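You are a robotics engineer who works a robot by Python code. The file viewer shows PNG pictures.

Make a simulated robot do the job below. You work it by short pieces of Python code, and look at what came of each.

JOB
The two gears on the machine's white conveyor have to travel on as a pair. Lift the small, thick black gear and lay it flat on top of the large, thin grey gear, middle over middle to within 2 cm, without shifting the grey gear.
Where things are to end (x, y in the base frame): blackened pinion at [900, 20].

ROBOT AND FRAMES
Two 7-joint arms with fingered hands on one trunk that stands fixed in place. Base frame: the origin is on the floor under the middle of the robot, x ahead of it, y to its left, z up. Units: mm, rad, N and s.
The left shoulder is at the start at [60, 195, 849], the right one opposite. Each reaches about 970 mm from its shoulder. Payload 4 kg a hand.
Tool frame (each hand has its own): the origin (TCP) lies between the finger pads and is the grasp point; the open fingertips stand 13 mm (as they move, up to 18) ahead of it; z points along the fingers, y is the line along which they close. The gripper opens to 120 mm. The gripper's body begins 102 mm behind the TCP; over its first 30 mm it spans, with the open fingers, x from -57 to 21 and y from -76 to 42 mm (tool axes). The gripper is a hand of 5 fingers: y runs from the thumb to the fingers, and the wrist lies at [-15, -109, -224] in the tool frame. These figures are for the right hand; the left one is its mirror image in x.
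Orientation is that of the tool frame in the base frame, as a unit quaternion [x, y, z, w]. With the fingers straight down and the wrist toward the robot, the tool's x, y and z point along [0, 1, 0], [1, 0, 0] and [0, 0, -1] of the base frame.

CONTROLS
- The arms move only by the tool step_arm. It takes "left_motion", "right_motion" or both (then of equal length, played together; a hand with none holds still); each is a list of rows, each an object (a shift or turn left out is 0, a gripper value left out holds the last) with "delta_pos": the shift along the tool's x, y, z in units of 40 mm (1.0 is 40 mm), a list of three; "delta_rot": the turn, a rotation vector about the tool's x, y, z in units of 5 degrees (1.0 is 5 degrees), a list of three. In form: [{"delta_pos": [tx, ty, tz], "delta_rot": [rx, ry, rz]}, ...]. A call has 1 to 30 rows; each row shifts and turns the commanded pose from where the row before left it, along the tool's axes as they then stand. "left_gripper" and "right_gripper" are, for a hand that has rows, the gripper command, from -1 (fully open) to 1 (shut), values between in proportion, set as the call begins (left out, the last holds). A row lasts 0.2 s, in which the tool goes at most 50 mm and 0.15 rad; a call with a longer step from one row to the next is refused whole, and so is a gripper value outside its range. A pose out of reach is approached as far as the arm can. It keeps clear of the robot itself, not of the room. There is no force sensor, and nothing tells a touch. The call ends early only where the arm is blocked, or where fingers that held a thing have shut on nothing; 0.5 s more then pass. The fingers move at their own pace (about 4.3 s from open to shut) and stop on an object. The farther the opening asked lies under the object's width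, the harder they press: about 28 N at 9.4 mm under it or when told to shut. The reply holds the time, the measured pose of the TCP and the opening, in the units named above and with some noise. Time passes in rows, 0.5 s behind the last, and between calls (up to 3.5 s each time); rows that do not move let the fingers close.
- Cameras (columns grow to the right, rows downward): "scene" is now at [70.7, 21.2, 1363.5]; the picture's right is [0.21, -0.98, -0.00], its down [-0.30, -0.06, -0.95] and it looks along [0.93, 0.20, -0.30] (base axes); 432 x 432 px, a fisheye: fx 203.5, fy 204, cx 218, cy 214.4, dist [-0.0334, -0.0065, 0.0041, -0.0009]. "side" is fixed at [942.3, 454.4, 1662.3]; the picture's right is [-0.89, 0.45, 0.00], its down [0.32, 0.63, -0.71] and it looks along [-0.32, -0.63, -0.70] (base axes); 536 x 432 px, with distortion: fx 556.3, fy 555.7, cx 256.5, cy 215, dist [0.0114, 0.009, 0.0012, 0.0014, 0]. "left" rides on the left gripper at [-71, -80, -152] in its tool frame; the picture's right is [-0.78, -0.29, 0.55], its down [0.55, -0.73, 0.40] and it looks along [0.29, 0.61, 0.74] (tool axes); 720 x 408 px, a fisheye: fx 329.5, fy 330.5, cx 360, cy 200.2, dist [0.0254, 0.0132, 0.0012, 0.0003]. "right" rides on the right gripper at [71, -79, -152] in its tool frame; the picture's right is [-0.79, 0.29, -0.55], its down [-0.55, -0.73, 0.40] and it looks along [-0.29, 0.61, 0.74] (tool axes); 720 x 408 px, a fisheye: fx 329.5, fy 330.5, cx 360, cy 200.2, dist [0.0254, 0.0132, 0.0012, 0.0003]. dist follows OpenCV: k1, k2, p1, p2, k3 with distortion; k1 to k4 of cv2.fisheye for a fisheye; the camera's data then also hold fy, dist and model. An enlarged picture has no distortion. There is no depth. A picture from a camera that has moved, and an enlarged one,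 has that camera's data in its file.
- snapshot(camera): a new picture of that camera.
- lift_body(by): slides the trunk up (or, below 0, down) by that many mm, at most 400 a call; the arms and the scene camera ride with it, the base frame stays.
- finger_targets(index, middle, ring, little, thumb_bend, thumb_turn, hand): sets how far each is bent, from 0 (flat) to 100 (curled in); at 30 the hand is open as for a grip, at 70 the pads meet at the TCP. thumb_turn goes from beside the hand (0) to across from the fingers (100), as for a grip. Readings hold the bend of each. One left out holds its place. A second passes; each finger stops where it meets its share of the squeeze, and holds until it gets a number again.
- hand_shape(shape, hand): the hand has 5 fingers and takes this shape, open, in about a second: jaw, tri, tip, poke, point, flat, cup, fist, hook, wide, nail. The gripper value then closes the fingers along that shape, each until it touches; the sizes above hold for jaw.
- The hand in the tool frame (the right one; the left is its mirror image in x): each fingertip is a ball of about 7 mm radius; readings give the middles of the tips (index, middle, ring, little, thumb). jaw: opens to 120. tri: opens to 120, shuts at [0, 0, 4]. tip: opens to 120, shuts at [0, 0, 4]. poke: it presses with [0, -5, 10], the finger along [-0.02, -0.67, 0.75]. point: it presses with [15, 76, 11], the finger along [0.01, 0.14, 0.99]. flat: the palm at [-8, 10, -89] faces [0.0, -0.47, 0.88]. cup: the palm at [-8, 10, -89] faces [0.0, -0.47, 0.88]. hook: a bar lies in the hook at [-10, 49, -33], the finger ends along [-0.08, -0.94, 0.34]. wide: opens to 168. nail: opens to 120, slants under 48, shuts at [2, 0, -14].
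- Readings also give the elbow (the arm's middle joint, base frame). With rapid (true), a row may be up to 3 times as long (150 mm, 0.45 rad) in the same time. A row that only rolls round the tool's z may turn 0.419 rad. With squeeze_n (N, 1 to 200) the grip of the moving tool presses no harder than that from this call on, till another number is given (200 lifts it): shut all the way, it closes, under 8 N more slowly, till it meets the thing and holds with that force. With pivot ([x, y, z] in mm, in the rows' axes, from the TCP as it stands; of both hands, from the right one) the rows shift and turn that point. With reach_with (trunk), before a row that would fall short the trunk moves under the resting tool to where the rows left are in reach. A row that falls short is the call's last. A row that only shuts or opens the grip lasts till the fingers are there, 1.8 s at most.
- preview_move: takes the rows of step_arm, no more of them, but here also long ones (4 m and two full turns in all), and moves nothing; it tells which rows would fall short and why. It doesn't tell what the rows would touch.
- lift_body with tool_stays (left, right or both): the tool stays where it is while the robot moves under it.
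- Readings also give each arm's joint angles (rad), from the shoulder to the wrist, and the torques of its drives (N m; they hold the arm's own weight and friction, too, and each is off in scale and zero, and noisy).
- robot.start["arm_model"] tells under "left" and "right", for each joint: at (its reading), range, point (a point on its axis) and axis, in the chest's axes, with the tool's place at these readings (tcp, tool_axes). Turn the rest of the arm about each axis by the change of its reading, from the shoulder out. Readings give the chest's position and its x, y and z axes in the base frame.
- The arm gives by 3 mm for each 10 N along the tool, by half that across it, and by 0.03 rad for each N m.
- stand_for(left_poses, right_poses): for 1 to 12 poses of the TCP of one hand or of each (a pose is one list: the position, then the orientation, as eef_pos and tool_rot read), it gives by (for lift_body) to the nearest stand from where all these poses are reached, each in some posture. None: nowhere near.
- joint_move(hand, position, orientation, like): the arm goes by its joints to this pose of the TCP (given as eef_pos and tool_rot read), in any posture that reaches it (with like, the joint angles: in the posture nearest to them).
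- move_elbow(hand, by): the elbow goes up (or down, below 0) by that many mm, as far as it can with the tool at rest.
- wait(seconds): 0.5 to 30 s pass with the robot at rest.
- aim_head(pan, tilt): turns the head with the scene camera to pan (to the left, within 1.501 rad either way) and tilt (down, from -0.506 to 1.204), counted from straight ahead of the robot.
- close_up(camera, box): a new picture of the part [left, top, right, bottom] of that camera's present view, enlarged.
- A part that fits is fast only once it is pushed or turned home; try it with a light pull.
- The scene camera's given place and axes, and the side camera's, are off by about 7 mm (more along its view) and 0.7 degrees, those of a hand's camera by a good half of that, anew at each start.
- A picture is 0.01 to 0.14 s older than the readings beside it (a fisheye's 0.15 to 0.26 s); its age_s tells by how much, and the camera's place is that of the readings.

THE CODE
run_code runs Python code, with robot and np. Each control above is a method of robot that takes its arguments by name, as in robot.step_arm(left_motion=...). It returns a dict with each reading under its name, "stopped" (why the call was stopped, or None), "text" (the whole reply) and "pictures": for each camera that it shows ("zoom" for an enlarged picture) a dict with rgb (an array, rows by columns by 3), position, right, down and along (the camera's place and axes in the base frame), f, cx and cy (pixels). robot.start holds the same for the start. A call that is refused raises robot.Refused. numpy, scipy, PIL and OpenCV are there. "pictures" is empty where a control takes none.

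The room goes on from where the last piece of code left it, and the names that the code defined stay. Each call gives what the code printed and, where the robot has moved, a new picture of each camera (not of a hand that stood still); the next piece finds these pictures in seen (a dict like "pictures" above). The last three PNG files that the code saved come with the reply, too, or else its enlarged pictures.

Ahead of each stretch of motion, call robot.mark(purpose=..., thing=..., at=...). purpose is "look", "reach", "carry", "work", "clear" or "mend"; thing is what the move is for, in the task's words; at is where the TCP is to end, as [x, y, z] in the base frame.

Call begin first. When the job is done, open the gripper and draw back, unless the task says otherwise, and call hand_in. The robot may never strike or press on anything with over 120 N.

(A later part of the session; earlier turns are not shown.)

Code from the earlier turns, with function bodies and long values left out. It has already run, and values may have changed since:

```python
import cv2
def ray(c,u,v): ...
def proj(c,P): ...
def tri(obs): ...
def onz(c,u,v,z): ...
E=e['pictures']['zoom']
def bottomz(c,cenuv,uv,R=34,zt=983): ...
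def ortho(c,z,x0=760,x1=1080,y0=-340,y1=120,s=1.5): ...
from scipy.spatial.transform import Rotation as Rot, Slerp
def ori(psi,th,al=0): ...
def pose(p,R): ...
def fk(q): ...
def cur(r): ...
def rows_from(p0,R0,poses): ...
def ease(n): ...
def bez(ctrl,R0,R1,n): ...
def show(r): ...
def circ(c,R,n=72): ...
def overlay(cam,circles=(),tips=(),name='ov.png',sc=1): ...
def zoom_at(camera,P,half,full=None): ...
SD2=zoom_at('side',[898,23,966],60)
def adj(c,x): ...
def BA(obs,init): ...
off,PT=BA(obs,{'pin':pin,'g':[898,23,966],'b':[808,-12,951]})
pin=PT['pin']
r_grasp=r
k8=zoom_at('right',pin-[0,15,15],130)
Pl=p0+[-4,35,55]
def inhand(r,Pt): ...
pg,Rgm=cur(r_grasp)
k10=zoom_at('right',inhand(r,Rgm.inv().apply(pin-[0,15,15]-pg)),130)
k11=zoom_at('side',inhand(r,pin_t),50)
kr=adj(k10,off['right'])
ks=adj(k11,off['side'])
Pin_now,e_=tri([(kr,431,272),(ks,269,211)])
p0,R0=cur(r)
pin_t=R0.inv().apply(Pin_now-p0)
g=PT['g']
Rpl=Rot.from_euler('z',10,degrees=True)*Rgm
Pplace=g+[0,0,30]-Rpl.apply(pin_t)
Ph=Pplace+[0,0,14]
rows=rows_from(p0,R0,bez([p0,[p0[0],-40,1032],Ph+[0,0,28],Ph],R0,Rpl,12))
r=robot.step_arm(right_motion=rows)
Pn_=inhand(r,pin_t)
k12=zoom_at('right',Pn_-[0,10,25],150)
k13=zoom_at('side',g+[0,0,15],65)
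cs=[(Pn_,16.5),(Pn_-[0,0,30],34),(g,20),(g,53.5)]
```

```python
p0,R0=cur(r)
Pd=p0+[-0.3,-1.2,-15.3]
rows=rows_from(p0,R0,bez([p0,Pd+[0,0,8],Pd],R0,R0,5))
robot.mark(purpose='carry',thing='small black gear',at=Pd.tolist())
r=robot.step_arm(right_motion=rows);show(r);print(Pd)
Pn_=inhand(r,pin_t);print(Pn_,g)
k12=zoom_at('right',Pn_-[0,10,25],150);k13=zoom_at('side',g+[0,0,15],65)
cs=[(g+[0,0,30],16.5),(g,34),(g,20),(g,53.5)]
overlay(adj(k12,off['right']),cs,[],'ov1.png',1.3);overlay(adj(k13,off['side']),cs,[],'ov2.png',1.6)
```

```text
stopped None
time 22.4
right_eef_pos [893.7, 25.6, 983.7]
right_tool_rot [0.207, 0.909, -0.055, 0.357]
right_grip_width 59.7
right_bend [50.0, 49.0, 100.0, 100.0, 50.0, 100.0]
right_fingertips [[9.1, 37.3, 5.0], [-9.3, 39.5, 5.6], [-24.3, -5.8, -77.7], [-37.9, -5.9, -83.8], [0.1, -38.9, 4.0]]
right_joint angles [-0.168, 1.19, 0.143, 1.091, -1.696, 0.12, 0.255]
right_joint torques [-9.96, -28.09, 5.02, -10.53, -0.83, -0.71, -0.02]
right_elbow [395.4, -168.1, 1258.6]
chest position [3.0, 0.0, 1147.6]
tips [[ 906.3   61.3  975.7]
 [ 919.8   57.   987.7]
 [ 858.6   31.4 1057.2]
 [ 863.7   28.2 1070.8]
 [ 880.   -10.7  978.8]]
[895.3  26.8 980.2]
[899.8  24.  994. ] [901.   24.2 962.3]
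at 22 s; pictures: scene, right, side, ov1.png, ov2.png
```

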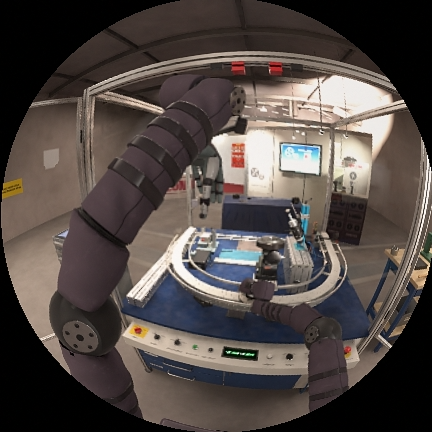

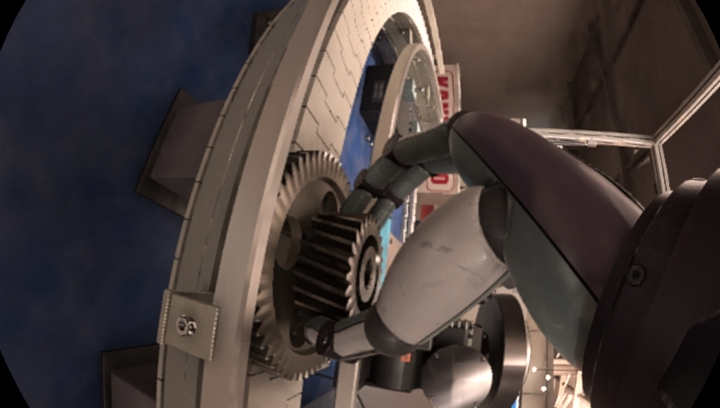

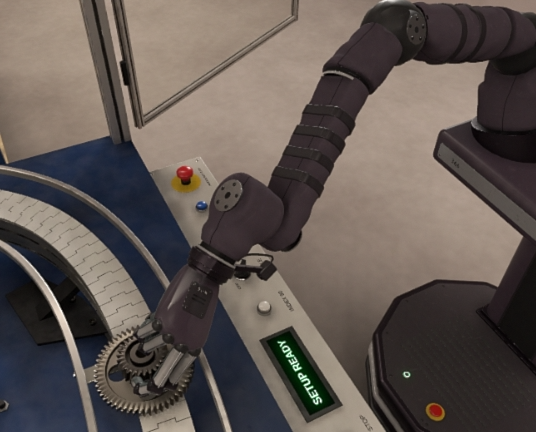

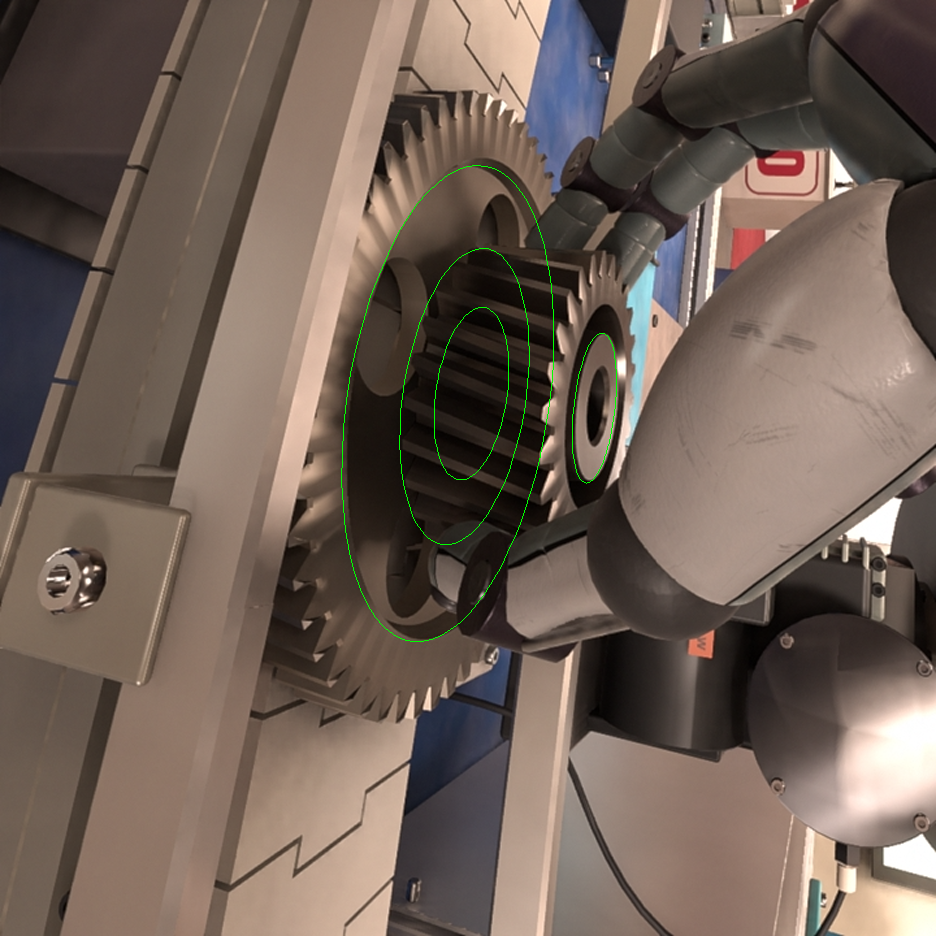

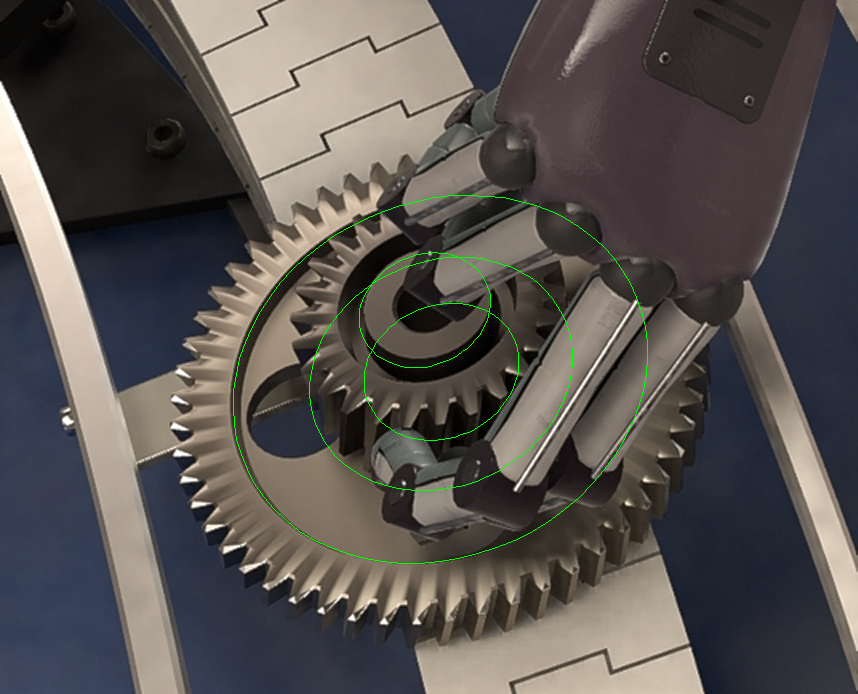

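```python
p0,R0=cur(r)
robot.mark(purpose='clear',thing='small black gear',at=p0.tolist())
r=robot.step_arm(right_motion=[{}]*5,right_gripper=-0.6);show(r)
if r['right_grip_width']>88:
    p0,R0=cur(r)
    Pc=np.array([770,-70,1110.])
    rows=rows_from(p0,R0,bez([p0,p0+[-3,0,70],p0+[-30,-15,115],Pc],R0,R0,11))
    pv=robot.preview_move(right_motion=rows)['text'];print(pv)
    if 'every row is in reach' in pv:
        robot.mark(purpose='clear',thing='small black gear',at=Pc.tolist())
        r=robot.step_arm(right_motion=rows);show(r)
SD3=zoom_at('side',[898,23,966],60);L3=zoom_at('left',[898,23,966],40);SC3=zoom_at('scene',[898,23,966],25)
```

```text
stopped None
time 24.3
right_eef_pos [894.7, 25.3, 981.2]
right_tool_rot [0.207, 0.909, -0.055, 0.357]
right_grip_width 96.9
right_bend [37.0, 38.0, 95.0, 96.0, 38.0, 99.0]
right_fingertips [[9.0, 56.1, 5.1], [-8.8, 54.8, 4.5], [-23.9, -9.9, -65.7], [-36.8, -10.8, -73.1], [0.2, -56.1, 3.9]]
right_joint angles [-0.168, 1.192, 0.143, 1.089, -1.695, 0.119, 0.253]
right_joint torques [-9.13, -26.01, 4.07, -8.5, -0.45, -0.4, 0.08]
right_elbow [392.7, -168.6, 1258.7]
chest position [2.8, 0.1, 1147.6]
tips [[ 915.3   78.   974.1]
 [ 926.1   71.   986.4]
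 [ 865.2   24.5 1045.3]
 [ 868.7   21.2 1059.4]
 [ 873.7  -26.6  975.5]]
every row is in reach
right fingertips at the last pose, as now bent (base frame): [[791.0, -17.0, 1103.0], [802.0, -24.0, 1114.0], [740.0, -70.0, 1174.0], [744.0, -74.0, 1188.0], [749.0, -121.0, 1104.0]]
stopped None
time 27.1
right_eef_pos [767.7, -68.9, 1109.6]
right_tool_rot [0.208, 0.909, -0.055, 0.358]
right_grip_width 96.9
right_bend [37.0, 38.0, 95.0, 96.0, 38.0, 99.0]
right_fingertips [[9.0, 56.1, 5.1], [-8.8, 54.8, 4.5], [-23.9, -9.9, -65.7], [-36.8, -10.8, -73.1], [0.2, -56.1, 3.9]]
right_joint angles [0.115, 0.614, 0.375, 1.765, -2.105, 0.175, 0.592]
right_joint torques [-7.41, -19.92, 5.77, -7.63, -0.21, -0.09, 0.03]
right_elbow [293.3, -299.8, 1395.8]
chest position [2.4, 0.2, 1148.2]
tips [[ 788.4  -16.2 1102.5]
 [ 799.2  -23.3 1114.9]
 [ 738.1  -69.6 1173.7]
 [ 741.5  -73.  1187.8]
 [ 746.6 -120.7 1103.8]]
at 27 s; pictures: scene, right, side, 088_zoom.png, 090_zoom.png, 092_zoom.png
```

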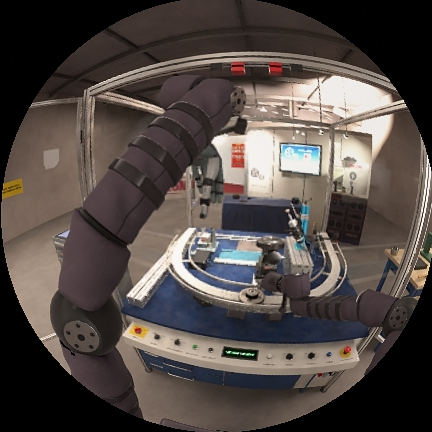

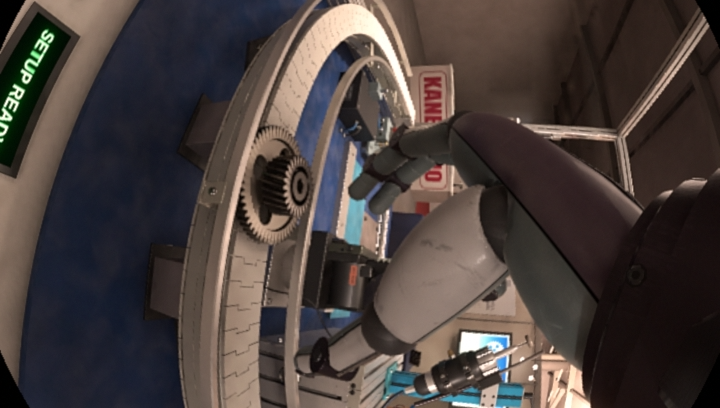

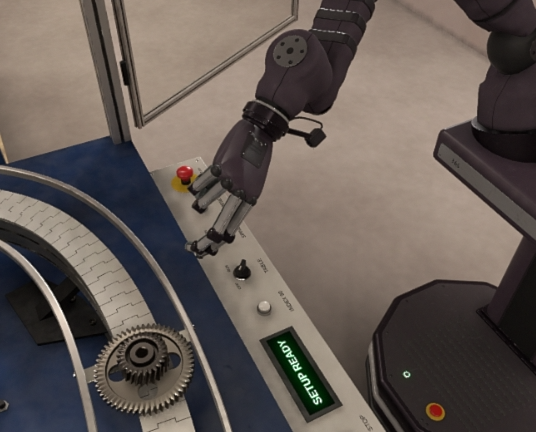

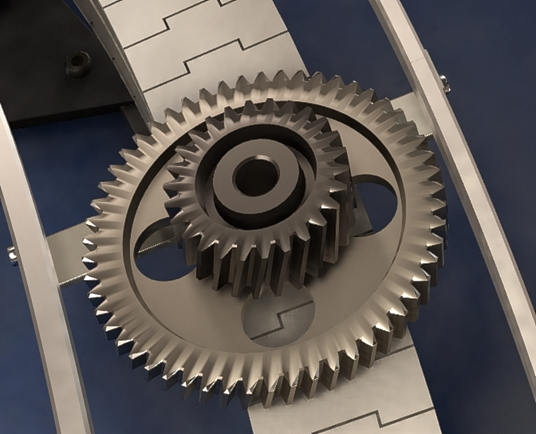

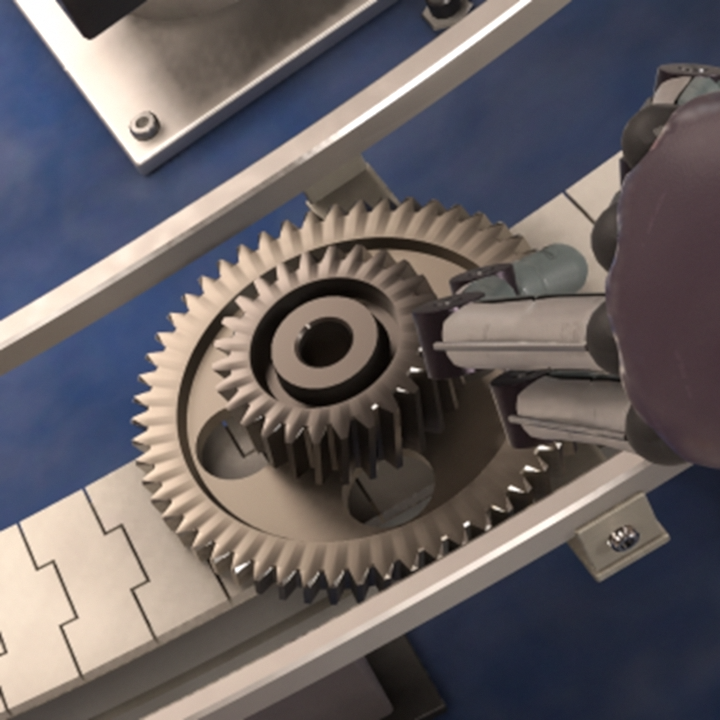

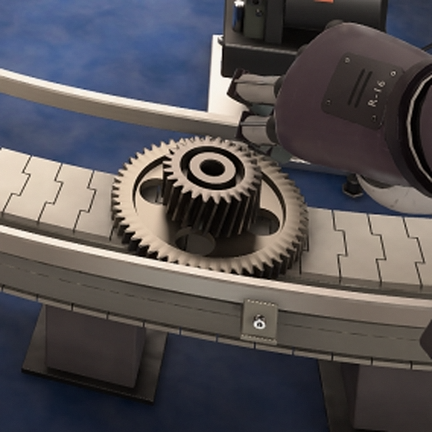

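```python
Pf,e_=tri([(adj(SD3,off['side']),256,176),(adj(L3,off['left']),324,342),(adj(SC3,off['scene']),212,167)])
print(Pf,e_,Pf-g)
a_=cv2.cvtColor(SD2['rgb'],cv2.COLOR_RGB2GRAY);b_=cv2.cvtColor(SD3['rgb'],cv2.COLOR_RGB2GRAY)
for (x,y) in [(80,250),(200,360),(390,200)]:
    m=cv2.matchTemplate(b_[y-8:y+58,x-8:x+58],a_[y:y+50,x:x+50],cv2.TM_CCOEFF_NORMED);print(np.array(cv2.minMaxLoc(m)[3])-8,round(m.max(),3))
```

```text
[899.7  23.2 992.3] [0.2, 0.8, 1.0] [-1.3 -1.1 29.9]
[0 0] 0.999
[0 0] 0.999
[0 0] 0.974
at 27 s; pictures: none, as the robot has not moved
```

Request:
hand_in()

```text
Handed in.
```

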